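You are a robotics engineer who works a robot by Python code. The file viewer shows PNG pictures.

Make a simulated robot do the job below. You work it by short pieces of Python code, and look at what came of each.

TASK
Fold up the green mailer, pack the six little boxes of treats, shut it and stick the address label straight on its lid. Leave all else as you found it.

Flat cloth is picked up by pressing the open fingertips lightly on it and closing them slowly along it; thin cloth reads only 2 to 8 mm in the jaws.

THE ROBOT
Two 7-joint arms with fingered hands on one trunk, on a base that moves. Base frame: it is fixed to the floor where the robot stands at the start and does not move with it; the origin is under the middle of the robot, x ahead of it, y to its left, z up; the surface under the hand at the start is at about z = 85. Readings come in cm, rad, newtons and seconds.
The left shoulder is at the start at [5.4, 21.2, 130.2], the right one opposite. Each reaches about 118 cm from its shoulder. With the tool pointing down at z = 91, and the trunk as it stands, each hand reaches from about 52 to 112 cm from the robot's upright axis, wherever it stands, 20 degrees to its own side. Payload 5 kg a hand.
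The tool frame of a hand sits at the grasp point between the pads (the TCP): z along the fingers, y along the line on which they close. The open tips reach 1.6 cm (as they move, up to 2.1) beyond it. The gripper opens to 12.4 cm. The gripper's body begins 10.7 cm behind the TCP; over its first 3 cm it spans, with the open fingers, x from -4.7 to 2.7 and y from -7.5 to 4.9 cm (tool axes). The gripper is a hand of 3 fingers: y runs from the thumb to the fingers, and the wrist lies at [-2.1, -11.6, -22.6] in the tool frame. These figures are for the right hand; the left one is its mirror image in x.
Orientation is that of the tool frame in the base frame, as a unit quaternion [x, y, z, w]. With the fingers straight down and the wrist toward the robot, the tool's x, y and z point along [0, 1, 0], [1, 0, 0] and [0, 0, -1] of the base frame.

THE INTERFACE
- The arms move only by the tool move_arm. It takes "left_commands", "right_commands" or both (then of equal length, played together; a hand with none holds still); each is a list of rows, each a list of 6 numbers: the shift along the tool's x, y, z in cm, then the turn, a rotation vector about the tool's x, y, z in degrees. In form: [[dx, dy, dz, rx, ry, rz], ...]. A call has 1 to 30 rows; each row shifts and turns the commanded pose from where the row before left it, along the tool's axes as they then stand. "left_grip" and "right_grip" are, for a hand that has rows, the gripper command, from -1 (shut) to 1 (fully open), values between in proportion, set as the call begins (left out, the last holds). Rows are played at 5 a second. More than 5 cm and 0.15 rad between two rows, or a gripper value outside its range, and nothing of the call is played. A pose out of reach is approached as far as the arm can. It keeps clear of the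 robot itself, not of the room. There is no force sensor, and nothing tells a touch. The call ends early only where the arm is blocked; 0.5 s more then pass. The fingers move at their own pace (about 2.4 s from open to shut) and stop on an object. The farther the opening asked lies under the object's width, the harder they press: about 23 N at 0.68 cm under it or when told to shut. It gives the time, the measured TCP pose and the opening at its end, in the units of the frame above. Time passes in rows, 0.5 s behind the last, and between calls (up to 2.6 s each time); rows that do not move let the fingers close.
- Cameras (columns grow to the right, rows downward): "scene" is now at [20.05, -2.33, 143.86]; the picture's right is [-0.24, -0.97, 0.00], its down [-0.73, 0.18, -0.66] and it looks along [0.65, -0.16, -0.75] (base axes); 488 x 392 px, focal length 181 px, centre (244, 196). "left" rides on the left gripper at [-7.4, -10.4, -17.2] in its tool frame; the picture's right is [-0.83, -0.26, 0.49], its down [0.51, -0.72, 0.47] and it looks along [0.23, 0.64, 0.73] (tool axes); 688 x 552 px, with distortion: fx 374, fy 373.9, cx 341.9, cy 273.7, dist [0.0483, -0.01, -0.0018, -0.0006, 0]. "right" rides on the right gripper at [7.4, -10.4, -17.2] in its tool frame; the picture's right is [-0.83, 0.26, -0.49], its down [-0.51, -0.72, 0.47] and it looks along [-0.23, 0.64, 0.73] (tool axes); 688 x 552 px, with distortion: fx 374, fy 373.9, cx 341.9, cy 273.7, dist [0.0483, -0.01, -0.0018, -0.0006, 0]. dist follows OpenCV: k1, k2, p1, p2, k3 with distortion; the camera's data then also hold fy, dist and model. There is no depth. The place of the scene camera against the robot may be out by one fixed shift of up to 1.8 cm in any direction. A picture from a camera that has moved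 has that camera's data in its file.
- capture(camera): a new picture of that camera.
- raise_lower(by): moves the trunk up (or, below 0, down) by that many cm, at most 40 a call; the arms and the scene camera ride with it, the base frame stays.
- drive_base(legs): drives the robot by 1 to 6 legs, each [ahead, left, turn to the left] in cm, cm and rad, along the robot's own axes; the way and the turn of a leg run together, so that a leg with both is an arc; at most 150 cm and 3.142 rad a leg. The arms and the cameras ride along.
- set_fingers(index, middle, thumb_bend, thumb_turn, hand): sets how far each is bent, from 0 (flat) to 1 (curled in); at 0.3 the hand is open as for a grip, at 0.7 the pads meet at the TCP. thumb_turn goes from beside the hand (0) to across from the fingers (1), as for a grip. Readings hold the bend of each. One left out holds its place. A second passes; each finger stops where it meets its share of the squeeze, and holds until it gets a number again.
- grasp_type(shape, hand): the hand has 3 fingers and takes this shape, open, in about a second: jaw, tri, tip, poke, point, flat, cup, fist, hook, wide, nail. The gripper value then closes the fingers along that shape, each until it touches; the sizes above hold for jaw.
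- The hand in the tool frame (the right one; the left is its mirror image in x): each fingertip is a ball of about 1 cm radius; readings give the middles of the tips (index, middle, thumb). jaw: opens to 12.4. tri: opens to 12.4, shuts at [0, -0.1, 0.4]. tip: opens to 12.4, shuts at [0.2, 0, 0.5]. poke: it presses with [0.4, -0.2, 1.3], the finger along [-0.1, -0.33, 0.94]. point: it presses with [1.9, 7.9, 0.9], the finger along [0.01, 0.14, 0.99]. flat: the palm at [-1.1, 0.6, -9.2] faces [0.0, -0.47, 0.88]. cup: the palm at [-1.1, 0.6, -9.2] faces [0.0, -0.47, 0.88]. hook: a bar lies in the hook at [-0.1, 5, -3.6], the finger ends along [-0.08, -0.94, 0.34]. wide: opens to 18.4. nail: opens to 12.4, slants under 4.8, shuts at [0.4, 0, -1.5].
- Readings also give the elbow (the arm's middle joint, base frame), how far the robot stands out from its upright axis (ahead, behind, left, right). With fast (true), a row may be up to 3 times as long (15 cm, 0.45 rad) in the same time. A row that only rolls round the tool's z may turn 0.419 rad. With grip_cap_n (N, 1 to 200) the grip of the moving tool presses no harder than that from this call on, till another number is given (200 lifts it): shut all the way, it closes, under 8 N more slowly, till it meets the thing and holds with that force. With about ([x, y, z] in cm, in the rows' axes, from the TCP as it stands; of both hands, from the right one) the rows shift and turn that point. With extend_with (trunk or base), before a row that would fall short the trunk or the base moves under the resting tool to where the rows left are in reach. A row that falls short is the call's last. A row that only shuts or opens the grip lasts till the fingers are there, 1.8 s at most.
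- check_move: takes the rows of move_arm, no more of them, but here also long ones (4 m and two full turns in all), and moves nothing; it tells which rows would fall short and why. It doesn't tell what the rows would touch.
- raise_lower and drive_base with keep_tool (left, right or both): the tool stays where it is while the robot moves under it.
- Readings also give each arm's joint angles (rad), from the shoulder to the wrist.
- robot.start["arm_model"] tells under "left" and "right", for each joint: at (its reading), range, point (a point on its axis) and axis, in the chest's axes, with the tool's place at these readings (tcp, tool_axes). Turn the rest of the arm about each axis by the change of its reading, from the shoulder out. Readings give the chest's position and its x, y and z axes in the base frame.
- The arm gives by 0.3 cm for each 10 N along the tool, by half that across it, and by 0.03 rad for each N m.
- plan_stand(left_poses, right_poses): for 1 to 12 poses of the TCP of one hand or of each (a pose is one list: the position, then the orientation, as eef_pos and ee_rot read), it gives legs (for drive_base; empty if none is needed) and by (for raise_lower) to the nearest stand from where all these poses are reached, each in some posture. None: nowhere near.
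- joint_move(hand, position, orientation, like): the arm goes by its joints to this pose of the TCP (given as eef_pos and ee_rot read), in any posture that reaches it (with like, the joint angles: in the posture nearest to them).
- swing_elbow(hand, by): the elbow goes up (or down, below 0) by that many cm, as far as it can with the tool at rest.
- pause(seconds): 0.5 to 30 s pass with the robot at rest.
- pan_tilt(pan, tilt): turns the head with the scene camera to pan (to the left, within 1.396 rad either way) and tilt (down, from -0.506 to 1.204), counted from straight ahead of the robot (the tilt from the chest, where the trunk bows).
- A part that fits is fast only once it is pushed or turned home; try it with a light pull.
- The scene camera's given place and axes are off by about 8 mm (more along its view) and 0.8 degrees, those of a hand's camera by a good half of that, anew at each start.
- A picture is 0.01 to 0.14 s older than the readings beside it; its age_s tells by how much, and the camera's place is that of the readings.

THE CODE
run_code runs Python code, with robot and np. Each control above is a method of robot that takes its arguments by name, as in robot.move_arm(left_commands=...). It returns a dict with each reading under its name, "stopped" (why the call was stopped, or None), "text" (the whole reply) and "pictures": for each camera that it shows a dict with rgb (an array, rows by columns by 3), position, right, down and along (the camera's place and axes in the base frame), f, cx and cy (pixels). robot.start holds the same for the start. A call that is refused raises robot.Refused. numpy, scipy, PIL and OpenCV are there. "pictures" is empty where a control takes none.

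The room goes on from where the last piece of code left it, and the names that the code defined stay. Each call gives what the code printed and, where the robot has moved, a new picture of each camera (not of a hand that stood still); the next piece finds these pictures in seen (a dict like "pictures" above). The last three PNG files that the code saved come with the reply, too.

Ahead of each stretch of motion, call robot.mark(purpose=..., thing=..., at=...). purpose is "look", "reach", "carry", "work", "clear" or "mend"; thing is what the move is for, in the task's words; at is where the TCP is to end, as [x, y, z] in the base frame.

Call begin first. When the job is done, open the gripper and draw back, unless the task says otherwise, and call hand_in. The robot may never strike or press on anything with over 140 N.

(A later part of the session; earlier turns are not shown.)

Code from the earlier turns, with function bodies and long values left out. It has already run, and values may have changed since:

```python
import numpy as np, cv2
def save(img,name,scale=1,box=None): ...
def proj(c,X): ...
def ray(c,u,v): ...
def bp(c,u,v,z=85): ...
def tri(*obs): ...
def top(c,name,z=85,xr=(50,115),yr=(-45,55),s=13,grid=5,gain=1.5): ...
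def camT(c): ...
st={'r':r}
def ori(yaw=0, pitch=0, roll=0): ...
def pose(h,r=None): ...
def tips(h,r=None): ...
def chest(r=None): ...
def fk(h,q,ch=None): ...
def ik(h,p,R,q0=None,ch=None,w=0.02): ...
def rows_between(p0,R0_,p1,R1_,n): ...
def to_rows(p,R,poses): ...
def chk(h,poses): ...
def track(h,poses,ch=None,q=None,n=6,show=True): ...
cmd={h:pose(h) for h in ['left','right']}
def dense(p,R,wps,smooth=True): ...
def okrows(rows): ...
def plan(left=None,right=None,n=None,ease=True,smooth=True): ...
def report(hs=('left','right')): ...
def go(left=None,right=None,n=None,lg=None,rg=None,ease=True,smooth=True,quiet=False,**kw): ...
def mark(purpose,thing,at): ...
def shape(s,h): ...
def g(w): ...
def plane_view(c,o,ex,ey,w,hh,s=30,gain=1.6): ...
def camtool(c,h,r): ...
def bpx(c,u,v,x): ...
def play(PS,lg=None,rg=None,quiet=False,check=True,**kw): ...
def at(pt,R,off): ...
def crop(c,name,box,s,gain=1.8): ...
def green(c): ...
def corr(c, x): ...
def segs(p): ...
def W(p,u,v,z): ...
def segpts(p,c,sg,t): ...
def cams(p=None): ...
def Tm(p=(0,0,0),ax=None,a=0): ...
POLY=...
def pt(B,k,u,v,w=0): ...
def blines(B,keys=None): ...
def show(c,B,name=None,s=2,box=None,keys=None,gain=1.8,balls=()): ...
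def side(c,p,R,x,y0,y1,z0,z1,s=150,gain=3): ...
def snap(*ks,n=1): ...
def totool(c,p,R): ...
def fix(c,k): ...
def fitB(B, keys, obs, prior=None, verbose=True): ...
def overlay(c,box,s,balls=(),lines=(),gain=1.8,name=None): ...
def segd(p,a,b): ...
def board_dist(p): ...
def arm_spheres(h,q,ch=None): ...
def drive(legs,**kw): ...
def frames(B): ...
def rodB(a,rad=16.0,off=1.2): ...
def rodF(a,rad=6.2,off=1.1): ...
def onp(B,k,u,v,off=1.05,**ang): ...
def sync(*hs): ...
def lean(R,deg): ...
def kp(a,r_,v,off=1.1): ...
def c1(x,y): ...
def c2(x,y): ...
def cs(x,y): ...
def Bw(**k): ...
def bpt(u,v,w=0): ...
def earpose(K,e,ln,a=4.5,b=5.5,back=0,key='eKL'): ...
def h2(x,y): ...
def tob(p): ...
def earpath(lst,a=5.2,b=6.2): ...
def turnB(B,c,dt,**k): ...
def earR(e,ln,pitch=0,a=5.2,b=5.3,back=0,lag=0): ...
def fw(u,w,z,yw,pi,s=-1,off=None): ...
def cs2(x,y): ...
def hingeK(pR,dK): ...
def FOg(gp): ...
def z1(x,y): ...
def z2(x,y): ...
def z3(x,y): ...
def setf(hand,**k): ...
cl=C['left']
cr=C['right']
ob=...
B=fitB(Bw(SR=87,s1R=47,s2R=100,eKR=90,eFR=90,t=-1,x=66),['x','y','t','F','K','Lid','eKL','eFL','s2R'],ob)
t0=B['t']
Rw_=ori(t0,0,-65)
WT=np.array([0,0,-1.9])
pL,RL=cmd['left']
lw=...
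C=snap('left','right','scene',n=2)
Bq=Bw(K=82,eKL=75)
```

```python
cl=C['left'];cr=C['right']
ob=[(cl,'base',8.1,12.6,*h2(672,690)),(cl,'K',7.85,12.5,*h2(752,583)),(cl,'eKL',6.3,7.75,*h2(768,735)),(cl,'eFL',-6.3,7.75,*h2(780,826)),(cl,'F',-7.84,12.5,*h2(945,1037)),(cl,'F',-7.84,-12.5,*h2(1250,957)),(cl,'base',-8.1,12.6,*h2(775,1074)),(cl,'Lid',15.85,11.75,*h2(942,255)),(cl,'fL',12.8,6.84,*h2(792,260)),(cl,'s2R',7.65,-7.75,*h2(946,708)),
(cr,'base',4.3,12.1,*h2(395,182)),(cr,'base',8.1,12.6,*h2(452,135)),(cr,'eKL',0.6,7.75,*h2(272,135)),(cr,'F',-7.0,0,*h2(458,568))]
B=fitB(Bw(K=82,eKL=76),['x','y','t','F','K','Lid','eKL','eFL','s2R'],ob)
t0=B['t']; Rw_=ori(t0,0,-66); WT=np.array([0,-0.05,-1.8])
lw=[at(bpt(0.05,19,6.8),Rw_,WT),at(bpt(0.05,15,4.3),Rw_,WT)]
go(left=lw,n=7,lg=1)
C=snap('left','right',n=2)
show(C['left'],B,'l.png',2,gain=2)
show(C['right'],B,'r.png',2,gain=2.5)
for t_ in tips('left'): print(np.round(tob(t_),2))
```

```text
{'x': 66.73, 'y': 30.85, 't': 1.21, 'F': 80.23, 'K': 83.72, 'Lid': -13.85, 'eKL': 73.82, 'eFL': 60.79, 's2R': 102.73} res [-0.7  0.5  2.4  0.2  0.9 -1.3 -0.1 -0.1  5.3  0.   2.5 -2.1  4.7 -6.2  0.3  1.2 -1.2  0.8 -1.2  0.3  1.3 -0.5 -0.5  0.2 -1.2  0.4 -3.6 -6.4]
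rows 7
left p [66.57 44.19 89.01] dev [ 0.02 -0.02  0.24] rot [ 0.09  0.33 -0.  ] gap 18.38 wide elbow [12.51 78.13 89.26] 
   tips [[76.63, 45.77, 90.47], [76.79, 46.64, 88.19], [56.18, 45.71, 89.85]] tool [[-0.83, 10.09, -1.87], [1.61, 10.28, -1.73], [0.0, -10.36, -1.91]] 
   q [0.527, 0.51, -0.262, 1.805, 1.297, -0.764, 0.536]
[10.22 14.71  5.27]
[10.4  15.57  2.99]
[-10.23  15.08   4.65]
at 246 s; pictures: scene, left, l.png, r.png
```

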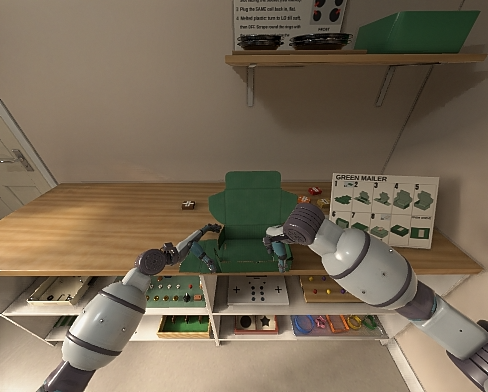

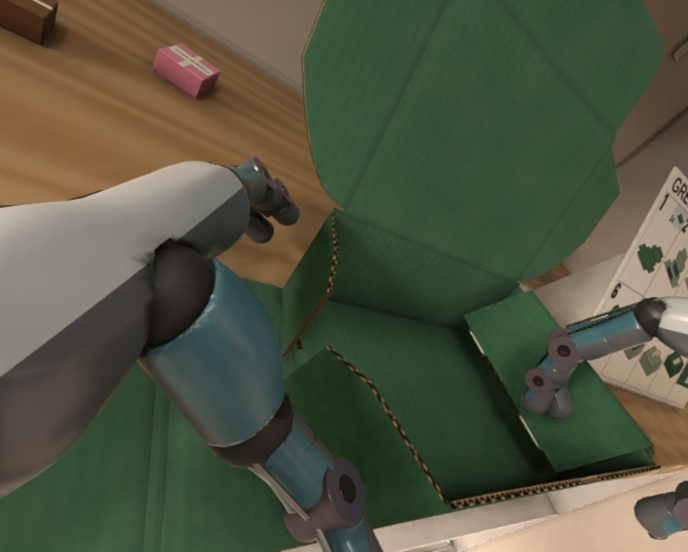

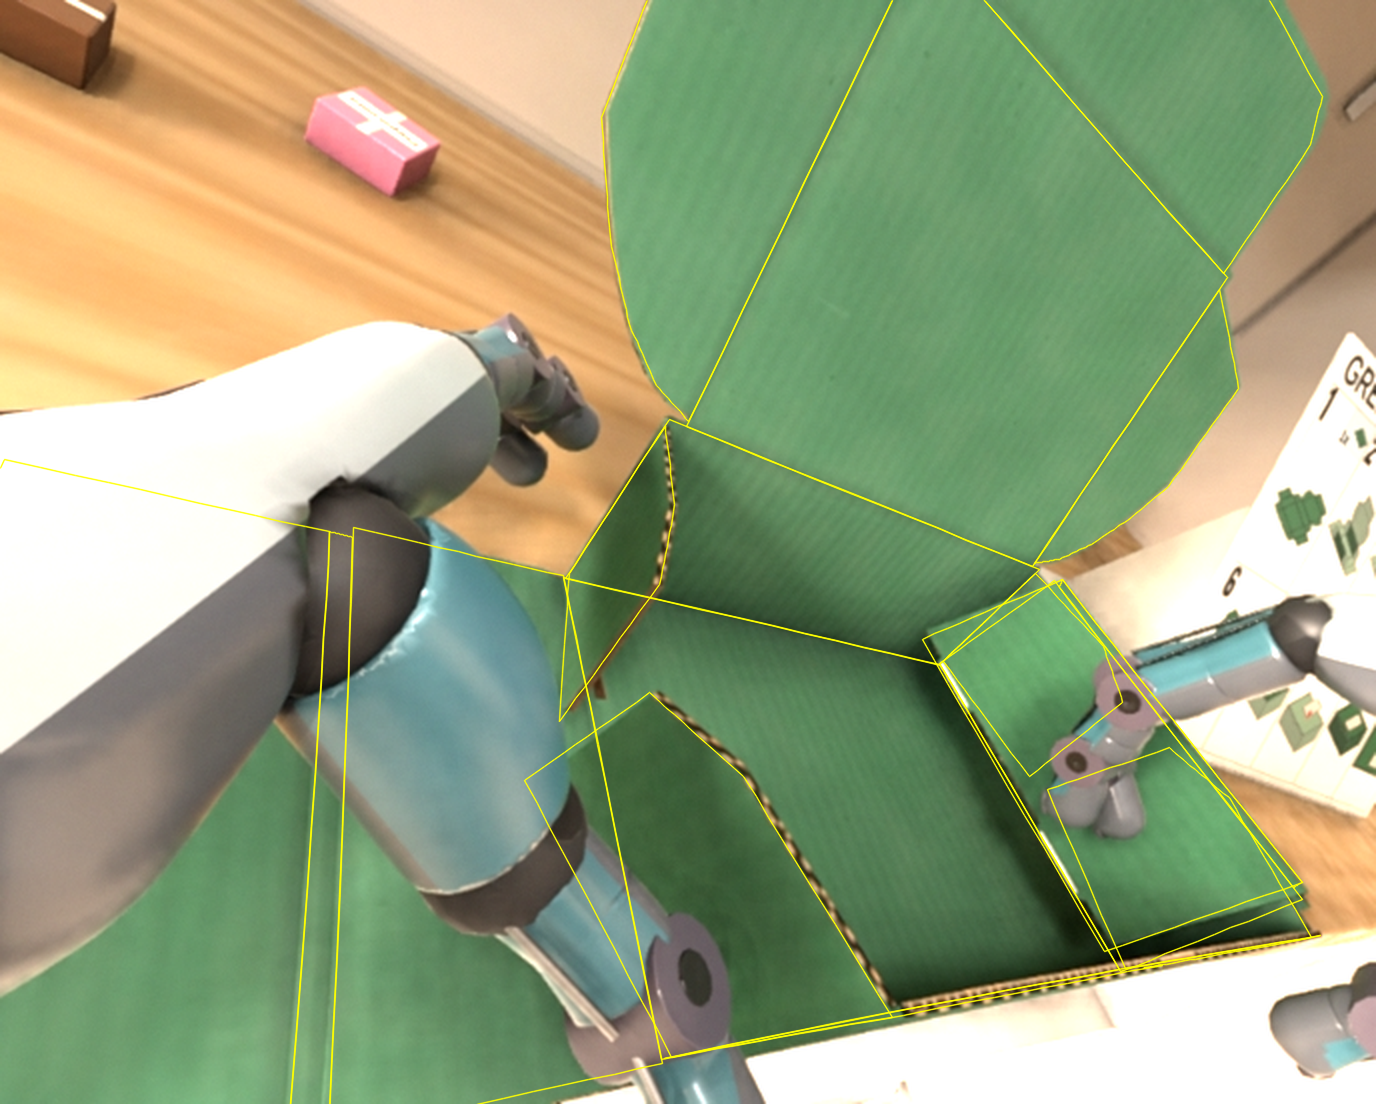

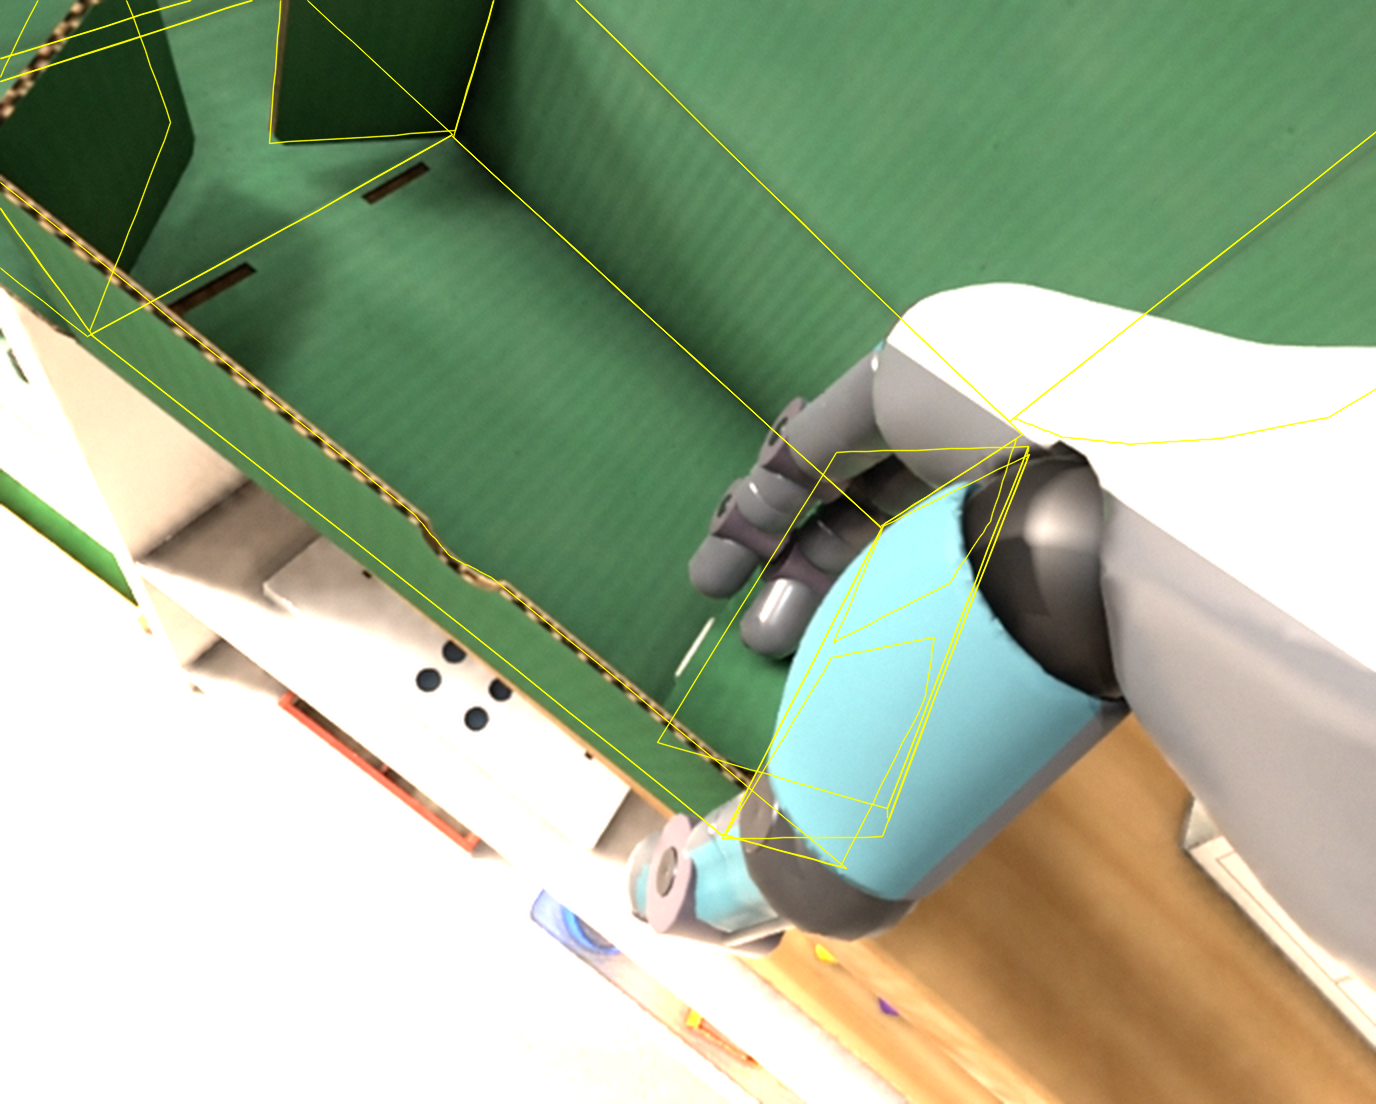

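```python
lw=[at(bpt(-0.15,13.3,3.6),Rw_,WT),at(bpt(-0.15,10.6,3.6),Rw_,WT)]
go(left=lw,n=6)
for t_ in tips('left'): print(np.round(tob(t_),2))
mark('work','front and back walls of the mailer: clamp upright',lw[-1][0])
go(left=[lw[-1]],n=4,lg=0.70,grip_cap_n=18)
C=snap('left','right',n=2)
Bq=Bw(F=90,K=90)
show(C['left'],Bq,'l.png',2,gain=2)
show(C['right'],Bq,'r.png',2,gain=2.5)
for t_ in tips('left'): print(np.round(tob(t_),2))
```

```text
rows 6
left p [66.43 39.73 88.32] dev [-0.01 -0.07  0.25] rot [0.07 0.14 0.01] gap 18.37 wide elbow [13.38 75.83 88.22] 
   tips [[76.49, 41.31, 89.82], [76.66, 42.18, 87.53], [56.1, 41.33, 89.24]] tool [[-0.83, 10.09, -1.87], [1.61, 10.28, -1.73], [-0.07, -10.29, -2.03]] 
   q [0.536, 0.454, -0.309, 1.812, 1.196, -0.747, 0.592]
[ 9.98 10.25  4.62]
[10.17 11.12  2.33]
[-10.4   10.71   4.04]
rows 4
left p [66.43 39.73 88.3 ] dev [-0.01 -0.07  0.23] rot [0.11 0.19 0.08] gap 17.06 wide elbow [13.38 75.83 88.22] 
   tips [[75.33, 40.57, 89.39], [75.52, 41.58, 87.21], [57.47, 40.31, 88.82]] tool [[-0.76, 8.92, -1.04], [1.64, 9.14, -1.07], [-0.12, -8.94, -0.92]] 
   q [0.536, 0.454, -0.309, 1.812, 1.194, -0.747, 0.593]
[8.81 9.53 4.19]
[ 9.02 10.54  2.01]
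[-9.05  9.66  3.62]
at 249 s; pictures: scene, left, l.png, r.png
```

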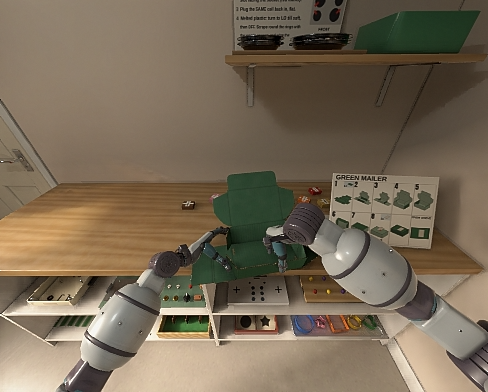

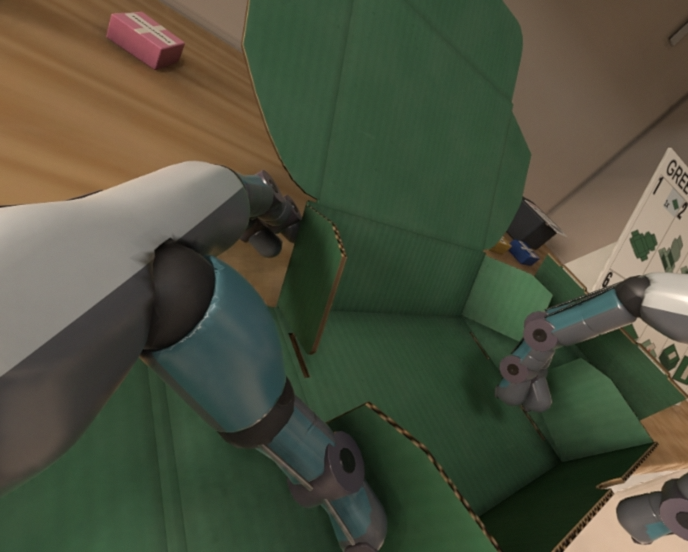

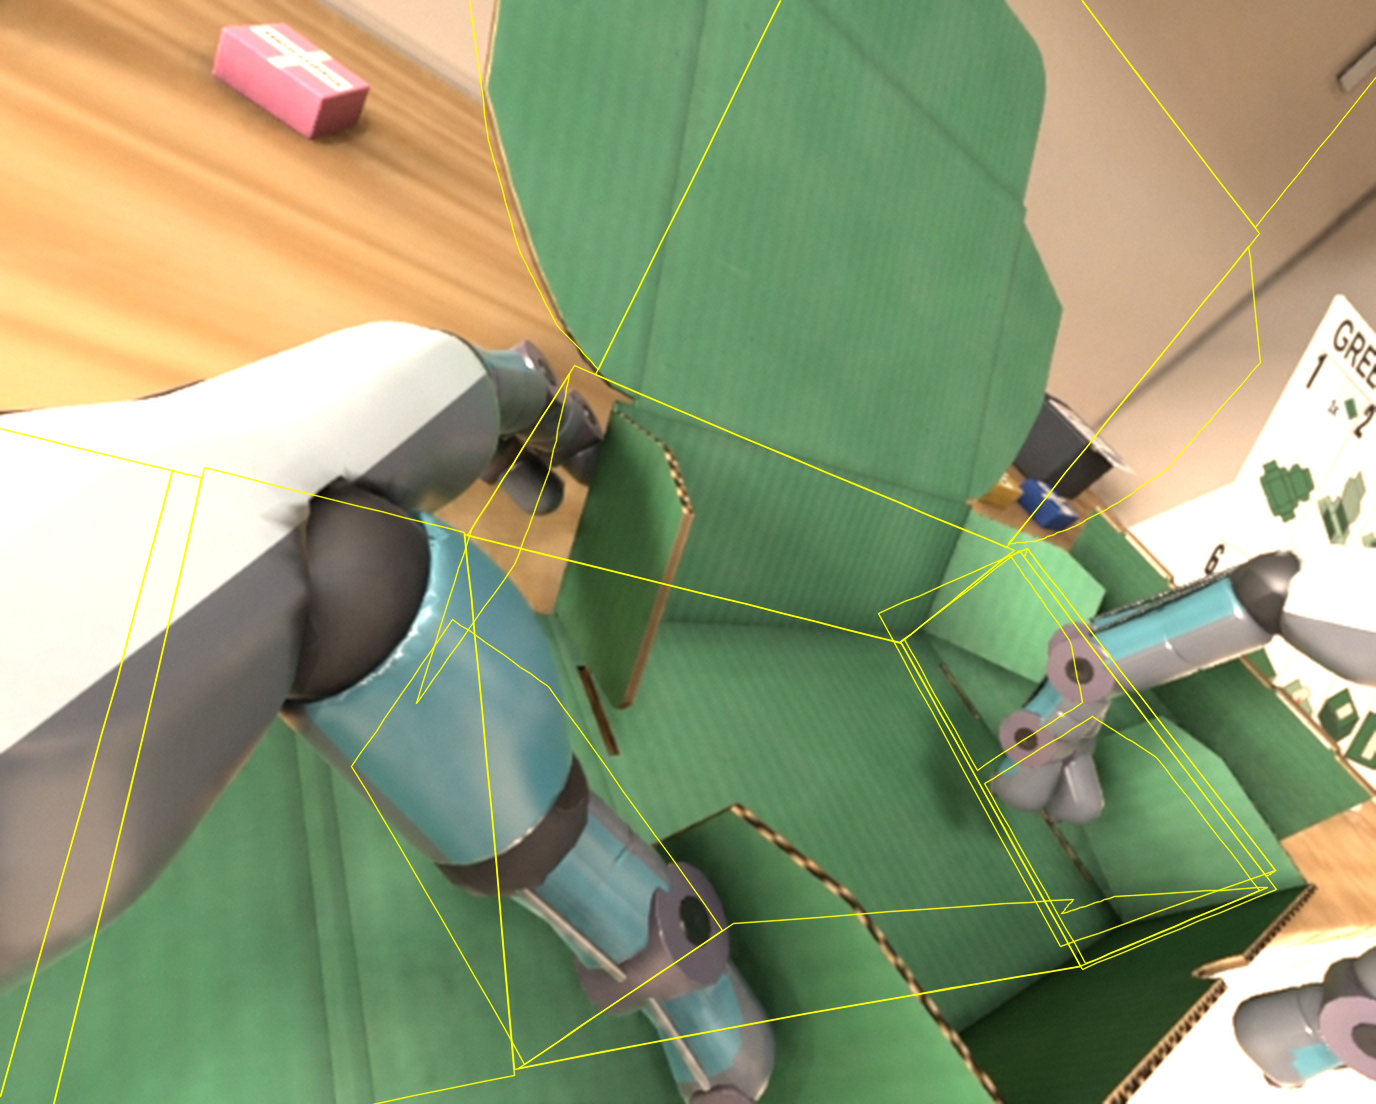

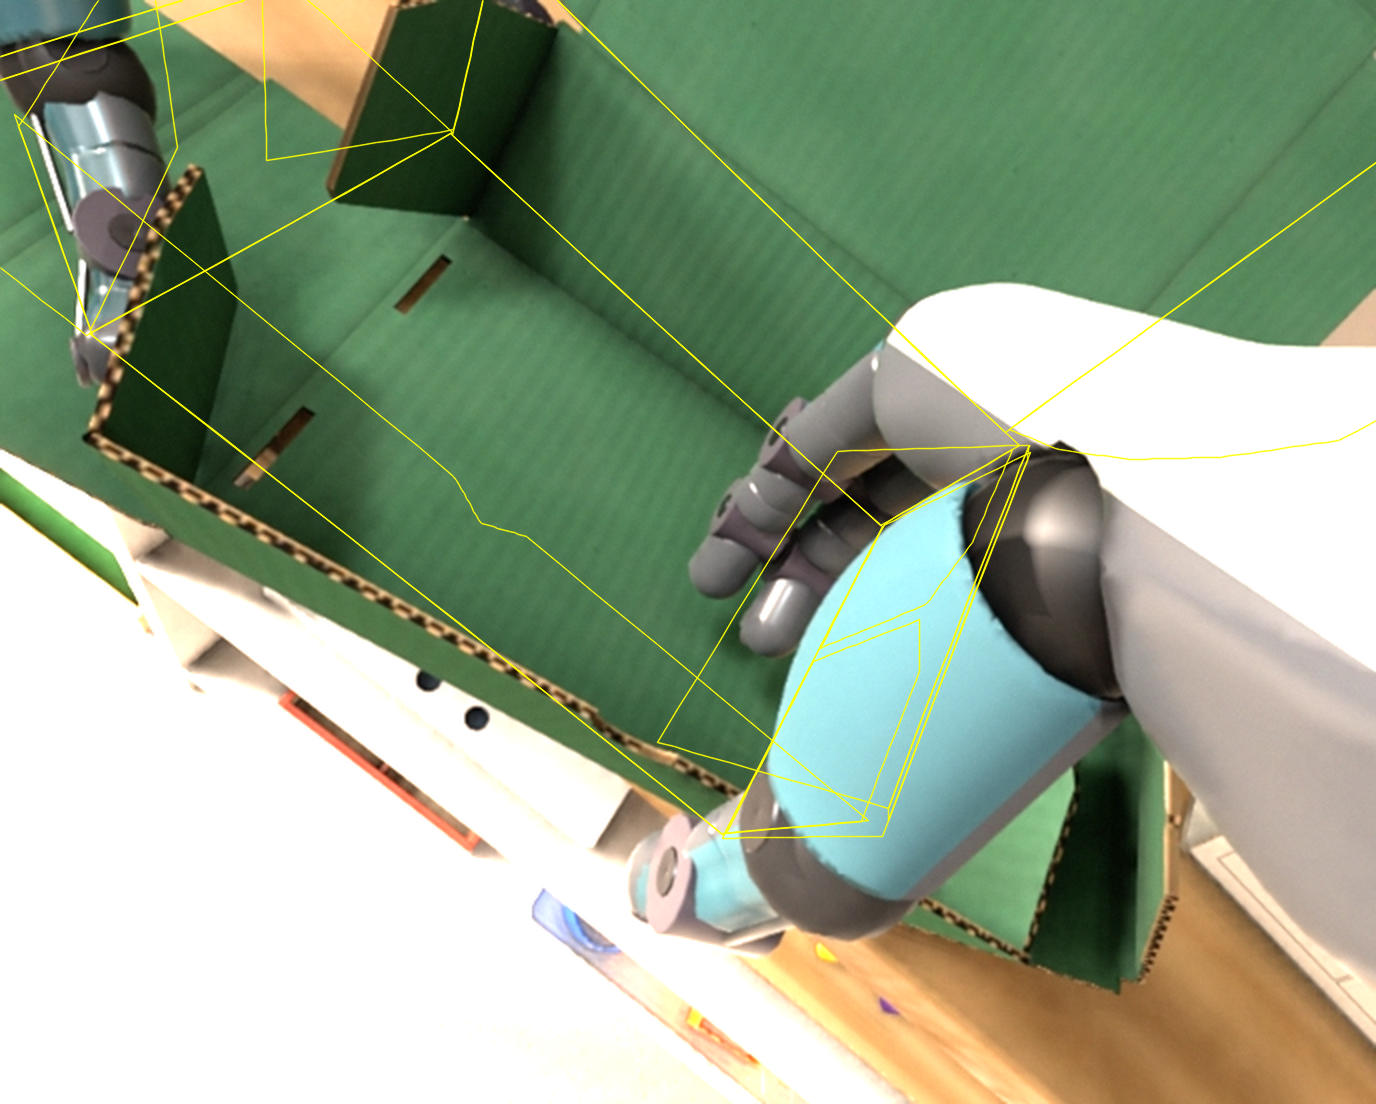

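```python
C=snap('left','right','scene',n=3)
cl=C['left'];cr=C['right'];sc=C['scene']
ob=[(cl,'K',7.85,12.5,*h2(615,405)),(cl,'eKL',6.3,7.75,*h2(690,513)),(cl,'eFL',-6.3,7.75,*h2(735,806)),(cl,'F',-7.84,-12.5,*h2(1312,887)),(cl,'base',8.1,12.6,*h2(555,616)),(cl,'base',8.1,-12.6,*h2(925,630)),(cl,'K',7.85,-12.5,*h2(972,500)),(cl,'base',4.3,12.1,*h2(598,710)),(cl,'eKR',6.3,-7.75,*h2(1104,592)),(cl,'eFR',-6.3,-7.75,*h2(1163,716)),(cl,'fR',12.8,-6.84,*h2(1061,308)),
(cr,'base',4.3,12.1,*h2(423,284)),(cr,'base',-4.3,12.1,*h2(274,447)),(cr,'base',8.1,12.6,*h2(467,217)),(cr,'F',-7.84,12.5,*h2(88,437)),(cr,'F',-7.84,-12.5,*h2(1028,962)),(cr,'SR',-8.2,-7.9,*h2(1119,992)),(cr,'s2R',-7.65,-7.75,*h2(1174,900)),(cr,'eFL',-6.3,7.75,*h2(197,168))]
B=fitB(Bw(t=14,y=26,K=80,SR=50,s1R=20,s2R=40,eKR=70,eFR=70),['x','y','t','F','K','Lid','eKL','eFL','eKR','eFR','SR','s1R','s2R'],ob)
show(sc,B,'s.png',5,(140,110,360,330))
show(cl,B,'l.png',2,gain=2)
for h in ('left','right'):
    print(h,[np.round(tob(t_),2).tolist() for t_ in tips(h)])
```

```text
{'x': 65.87, 'y': 26.47, 't': 11.04, 'F': 80.28, 'K': 61.43, 'Lid': -13.47, 'eKL': 71.27, 'eFL': 67.02, 'eKR': 91.04, 'eFR': 90.09, 'SR': 42.36, 's1R': 28.83, 's2R': 64.84} res [ 4.5  1.2  0.2 -1.  10.5 -1.8  3.1 -0.8  0.9  2.4 -0.8  2.8  1.7  4.1  2.7  1.8  0.3 -2.1 -0.2 -2.   0.1  1.6  0.   1.3  1.9  0.2 -2.6  2.7 -0.2
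 -0.9 -2.1 -4.2 -7.3 -3.9  0.  -0.1 -1.2 -5.9]
left [[11.99, 12.02, 4.19], [12.37, 12.98, 2.01], [-5.59, 15.19, 3.62]]
right [[-2.46, -1.01, 4.92], [-3.43, -3.3, 5.35], [-11.42, -2.36, 6.43]]
at 249 s; pictures: s.png, l.png
```

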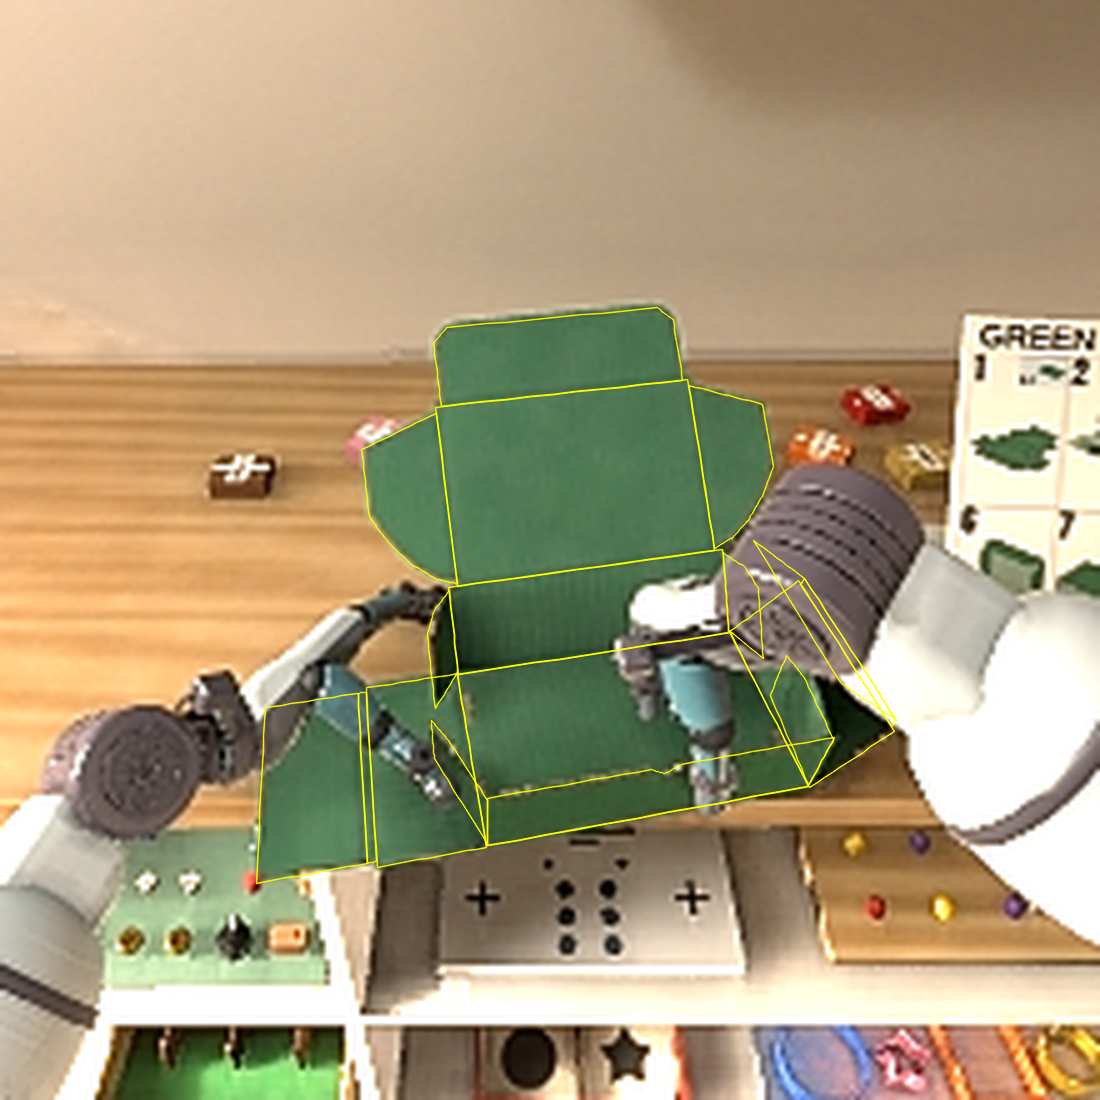

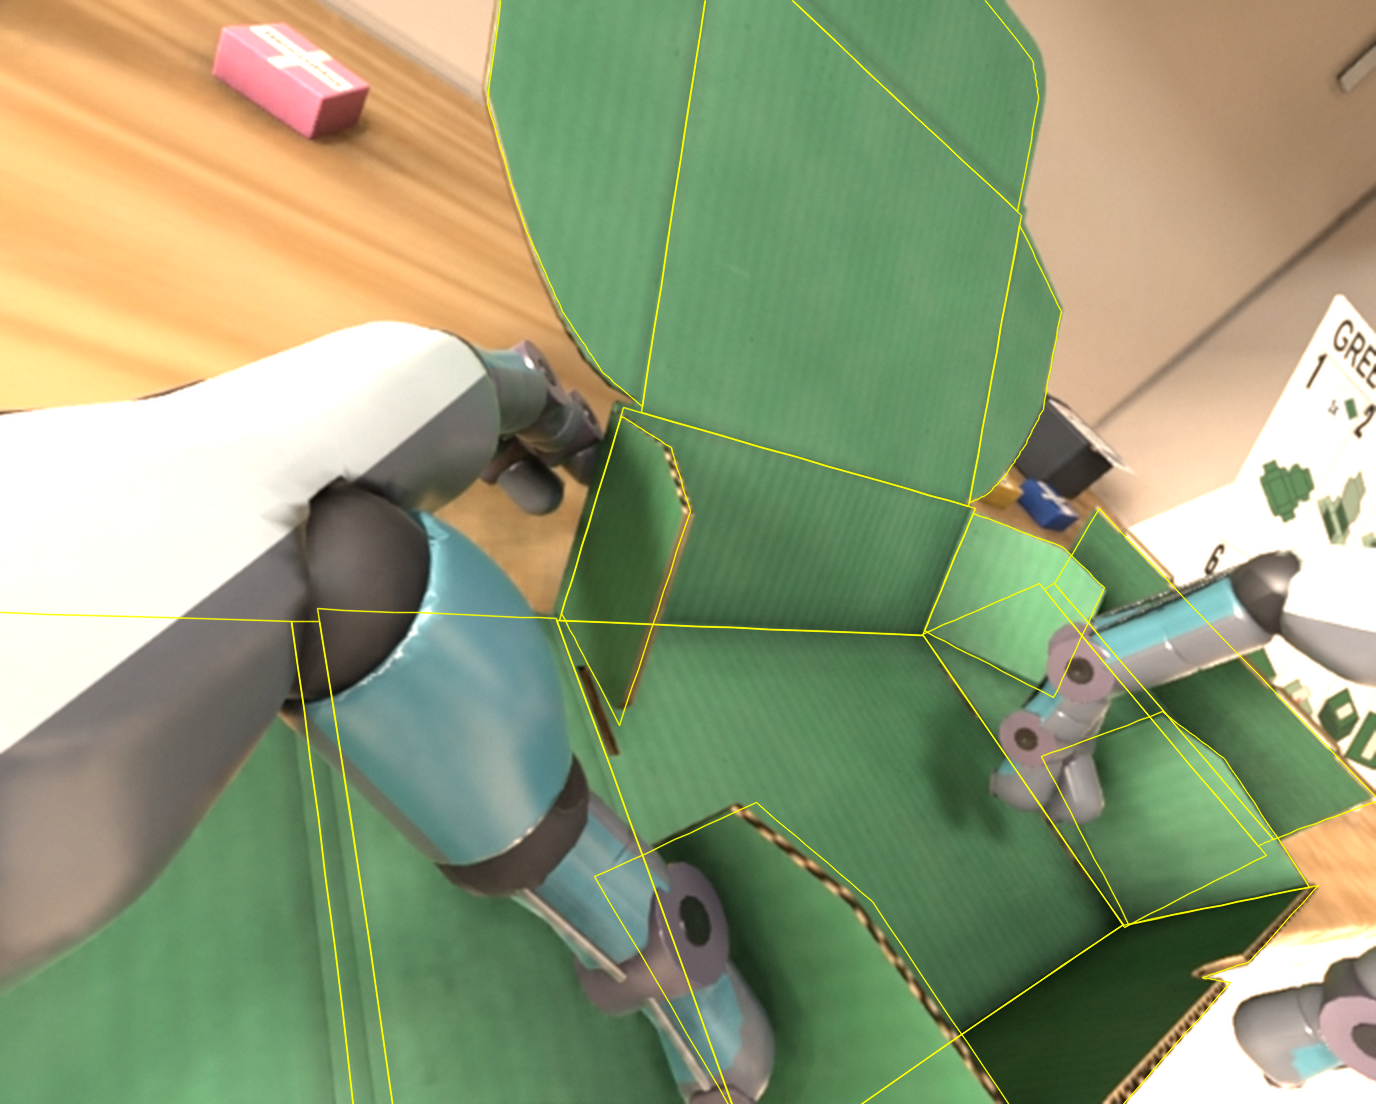

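```python
sync('right')
t0=B['t']; Rr_=ori(t0,8,0); PO=np.array([0,0,0.45])
w=[at(bpt(-8.6,-0.3,5.4),ori(t0+1,0,0),PO),at(bpt(-8.9,1.0,4.7),Rr_,PO)]
print(track('right',w))
mark('mend','front wall of the mailer: hold the box by it',w[-1][0])
go(right=w,n=6)
go(right=[w[-1]],n=6,rg=-1,grip_cap_n=200)
C=snap('left','right',n=2)
show(C['left'],B,'l.png',2,gain=2)
show(C['right'],B,'r.png',2,gain=2.5)
```

```text
right [57.48 24.53 91.05] err 0.00 q [ 0.91  0.72 -0.79  2.23  0.48 -1.52  0.82] elbow [ 25.31 -16.07  99.22] wrist [ 46.61  20.02 113.6 ]
right [56.88 25.73 90.35] err 0.00 q [ 0.84  0.72 -0.82  2.29  0.28 -1.43  0.88] elbow [ 22.79 -16.31  97.78] wrist [ 42.96  20.84 111.06]
[ 0.84  0.72 -0.82  2.29  0.28 -1.43  0.88]
rows 6
right p [56.91 25.64 90.56] dev [ 0.03 -0.1   0.21] rot [-0.24  0.15  0.12] gap 7.65 fingers elbow [ 22.75 -16.35  97.74] 
   tips [[61.01, 27.2, 90.7], [60.36, 24.77, 90.82], [52.35, 24.34, 89.58]] tool [[0.74, 4.3, 0.45], [-1.52, 3.22, 0.18], [-0.39, -4.82, 0.33]] 
   q [0.838, 0.721, -0.817, 2.286, 0.286, -1.435, 0.869]
rows 6
right p [56.92 25.64 90.53] dev [ 0.04 -0.09  0.18] rot [-0.34  0.21  0.12] gap 2.51 jaw elbow [ 22.75 -16.35  97.74] 
   tips [[59.05, 26.9, 90.34], [58.79, 24.37, 90.34], [54.45, 25.19, 89.77]] tool [[0.82, 2.28, 0.5], [-1.61, 1.55, 0.41], [0.04, -2.59, 0.42]] 
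   q [0.84, 0.721, -0.817, 2.286, 0.288, -1.435, 0.869]
at 253 s; pictures: scene, right, left, l.png, r.png
```

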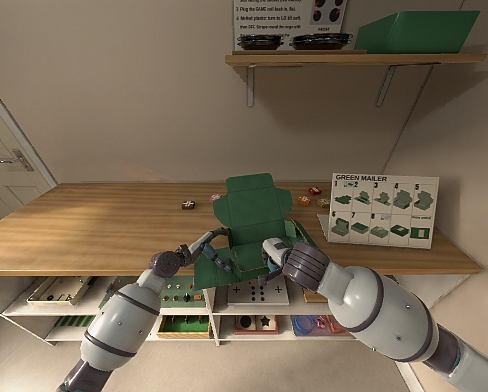

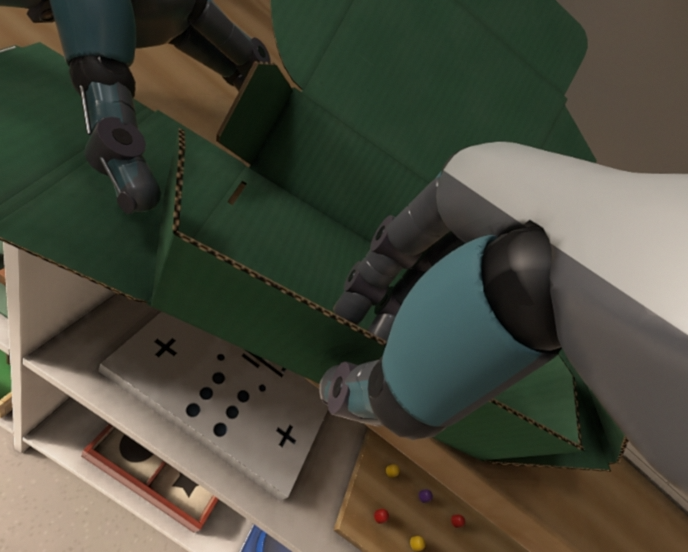

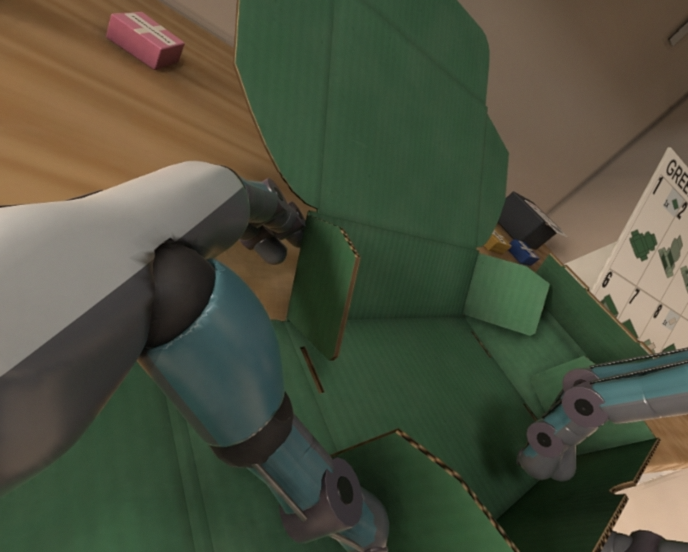

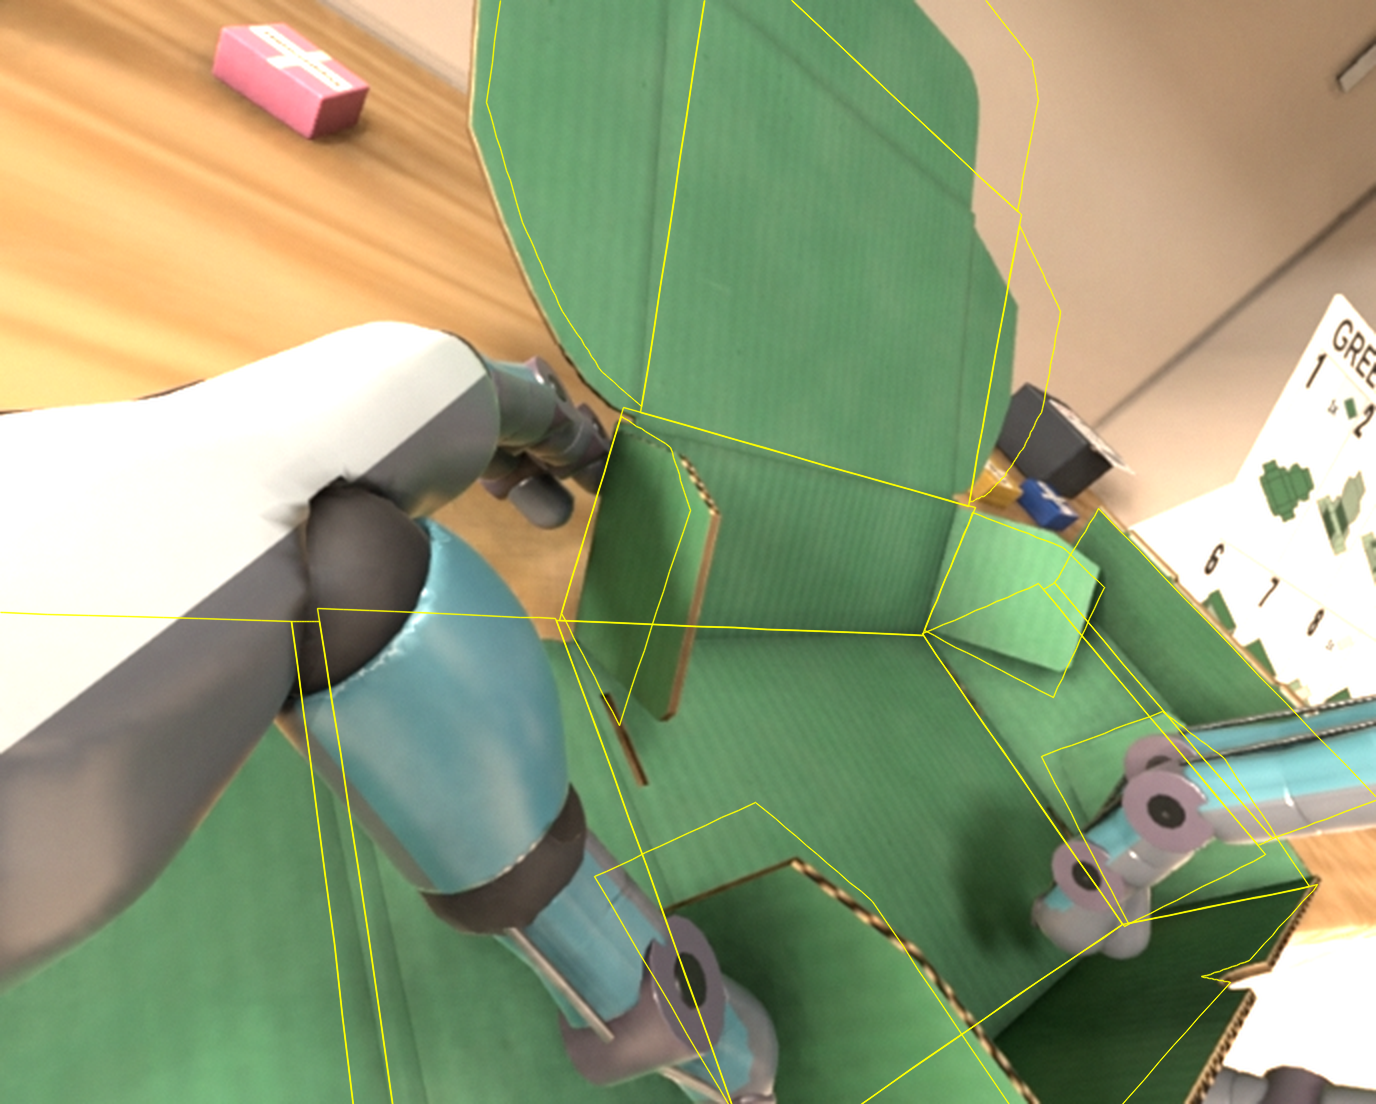

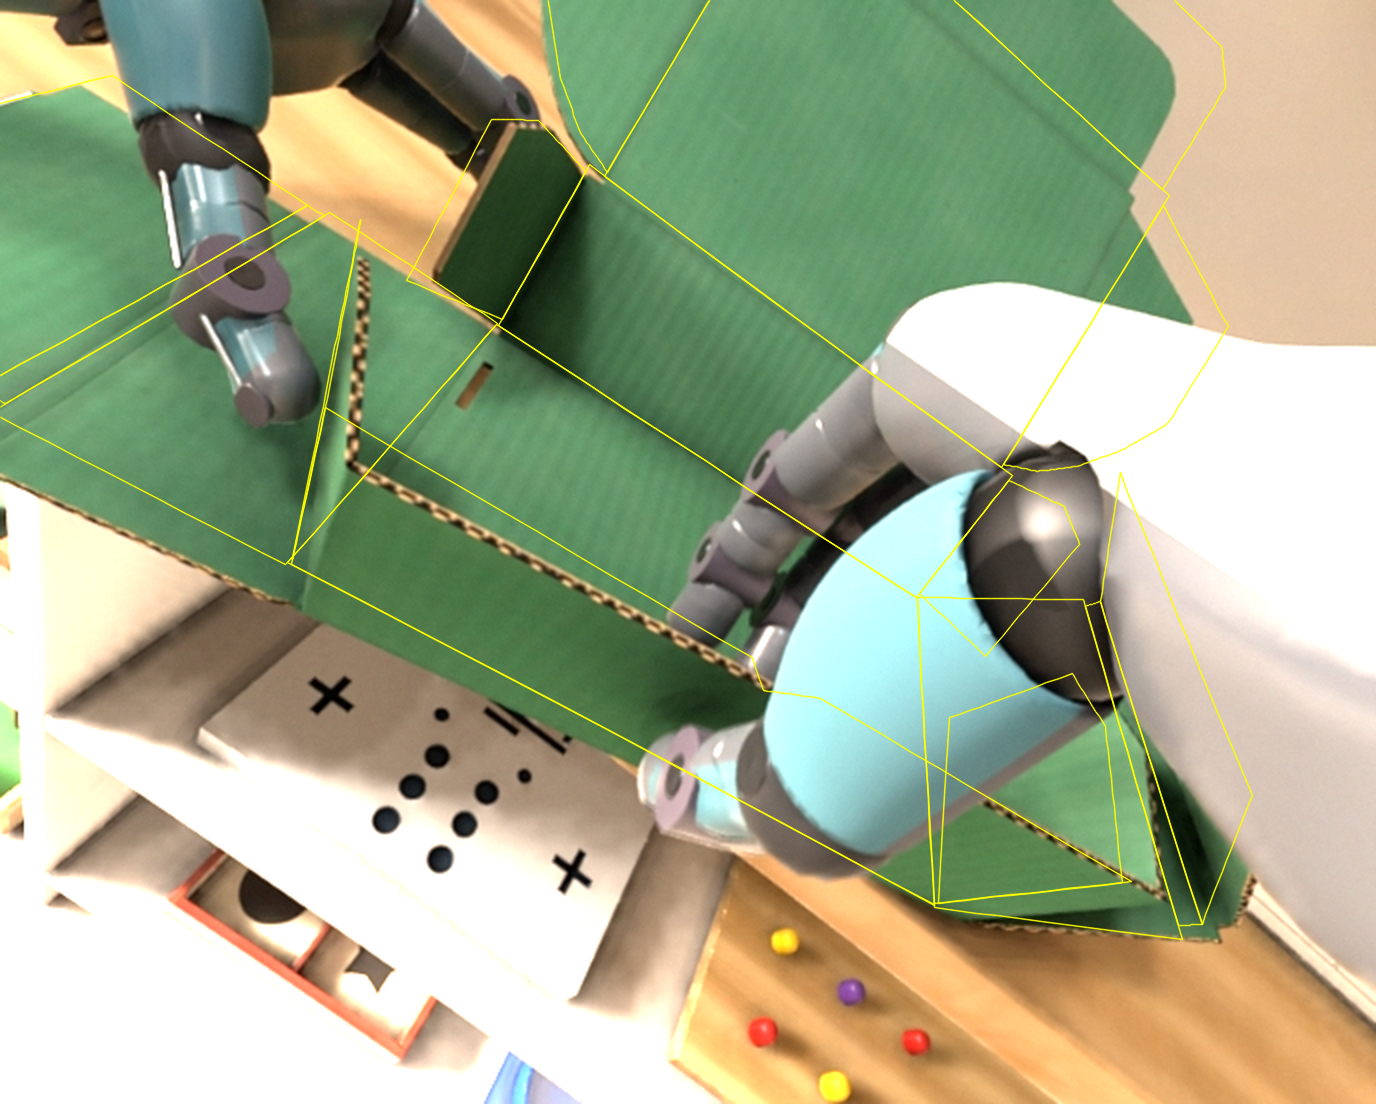

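```python
snap('left','right','scene',n=3)
report()
show(C['scene'],B,'s.png',5,(140,110,360,330))
show(C['left'],B,'l.png',2,None)
show(C['right'],B,'r.png',2,None)
print(B)
import inspect
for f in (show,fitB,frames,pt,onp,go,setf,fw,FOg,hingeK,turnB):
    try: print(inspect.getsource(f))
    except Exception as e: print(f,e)
```

```text
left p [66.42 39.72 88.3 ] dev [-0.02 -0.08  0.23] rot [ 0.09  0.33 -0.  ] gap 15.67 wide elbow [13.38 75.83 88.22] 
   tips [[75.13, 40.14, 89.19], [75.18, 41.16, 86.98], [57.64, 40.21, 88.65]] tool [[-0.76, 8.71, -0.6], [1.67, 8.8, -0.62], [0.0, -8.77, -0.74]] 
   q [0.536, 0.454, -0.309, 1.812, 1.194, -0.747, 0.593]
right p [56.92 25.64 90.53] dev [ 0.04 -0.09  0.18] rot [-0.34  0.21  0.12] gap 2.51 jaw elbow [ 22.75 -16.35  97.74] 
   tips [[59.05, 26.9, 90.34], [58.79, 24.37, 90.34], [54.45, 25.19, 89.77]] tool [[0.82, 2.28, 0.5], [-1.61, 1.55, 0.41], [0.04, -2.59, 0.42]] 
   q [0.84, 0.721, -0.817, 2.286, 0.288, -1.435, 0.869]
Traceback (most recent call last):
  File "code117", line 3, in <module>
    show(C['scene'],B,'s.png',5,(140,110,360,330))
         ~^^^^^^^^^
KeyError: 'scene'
at 253 s; pictures: none, as the robot has not moved
```

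```python
import inspect
C=snap('left','right','scene',n=3)
show(C['scene'],B,'s.png',5,(140,110,360,330))
show(C['left'],B,'l.png',2,None)
show(C['right'],B,'r.png',2,None)
print(B)
print(POLY)
```

```text
{'x': 65.86649007205862, 'y': 26.469842092573586, 't': 11.042853087417747, 'z': 85.2, 'F': 80.27509105787693, 'K': 61.42736006162094, 'Lid': -13.471978255536879, 'T': 0, 'eFL': 67.01849853390513, 'eFR': 90.08522543425445, 'eKL': 71.2730987507868, 'eKR': 91.03684606054627, 'SL': 0, 'SR': 42.35727691237907, 's1L': 0, 's2L': 0, 's1R': 28.82735868689858, 's2R': 64.84178748524599, 'fL': 0, 'fR': 0, 'pitch': 0, 'roll': 0}
{'base': [(-8.1, -12.6), (-8.1, 12.6), (8.1, 12.6), (8.1, -12.6)], 'F': [(0, -12.5), (-7.84, -12.5), (-7.84, -1.1), (-6.8, 0), (-7.84, 1.1), (-7.84, 12.5), (0, 12.5)], 'K': [(0, -12.5), (7.85, -12.5), (7.85, 12.5), (0, 12.5)], 'Lid': [(0, -11.75), (15.85, -11.75), (15.85, 11.75), (0, 11.75)], 'T': [(0, -11.25), (5.8, -11.25), (7.1, -9.9), (7.1, 9.9), (5.8, 11.25), (0, 11.25)], 'eFL': [(-0.3, 0), (-0.3, 7.75), (-6.3, 7.75), (-7.45, 5.2), (-7.55, 0)], 'eKL': [(0.3, 0), (0.3, 7.75), (6.3, 7.75), (7.45, 5.2), (7.55, 0)], 'SL': [(-8.2, 0), (-8.2, 7.9), (8.2, 7.9), (8.2, 0)], 's1L': [(-7.75, 0), (-7.75, 0.7), (7.75, 0.7), (7.75, 0)], 's2L': [(-7.75, 0), (-7.75, 7.75), (7.75, 7.75), (7.75, 0)], 'fL': [(0.2, 0), (0.9, 1.8), (2.3, 3.6), (4.3, 5.3), (6.9, 6.84), (12.8, 6.84), (15.3, 0)], 'eFR': [(-0.3, 0), (-0.3, -7.75), (-6.3, -7.75), (-7.45, -5.2), (-7.55, 0)], 'eKR': [(0.3, 0), (0.3, -7.75), (6.3, -7.75), (7.45, -5.2), (7.55, 0)], 'SR': [(-8.2, 0), (-8.2, -7.9), (8.2, -7.9), (8.2, 0)], 's1R': [(-7.75, 0), (-7.75, -0.7), (7.75, -0.7), (7.75, 0)], 's2R': [(-7.75, 0), (-7.75, -7.75), (7.75, -7.75), (7.75, 0)], 'fR': [(0.2, 0), (0.9, -1.8), (2.3, -3.6), (4.3, -5.3),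 (6.9, -6.84), (12.8, -6.84), (15.3, 0)]}
at 253 s; pictures: s.png, l.png, r.png
```

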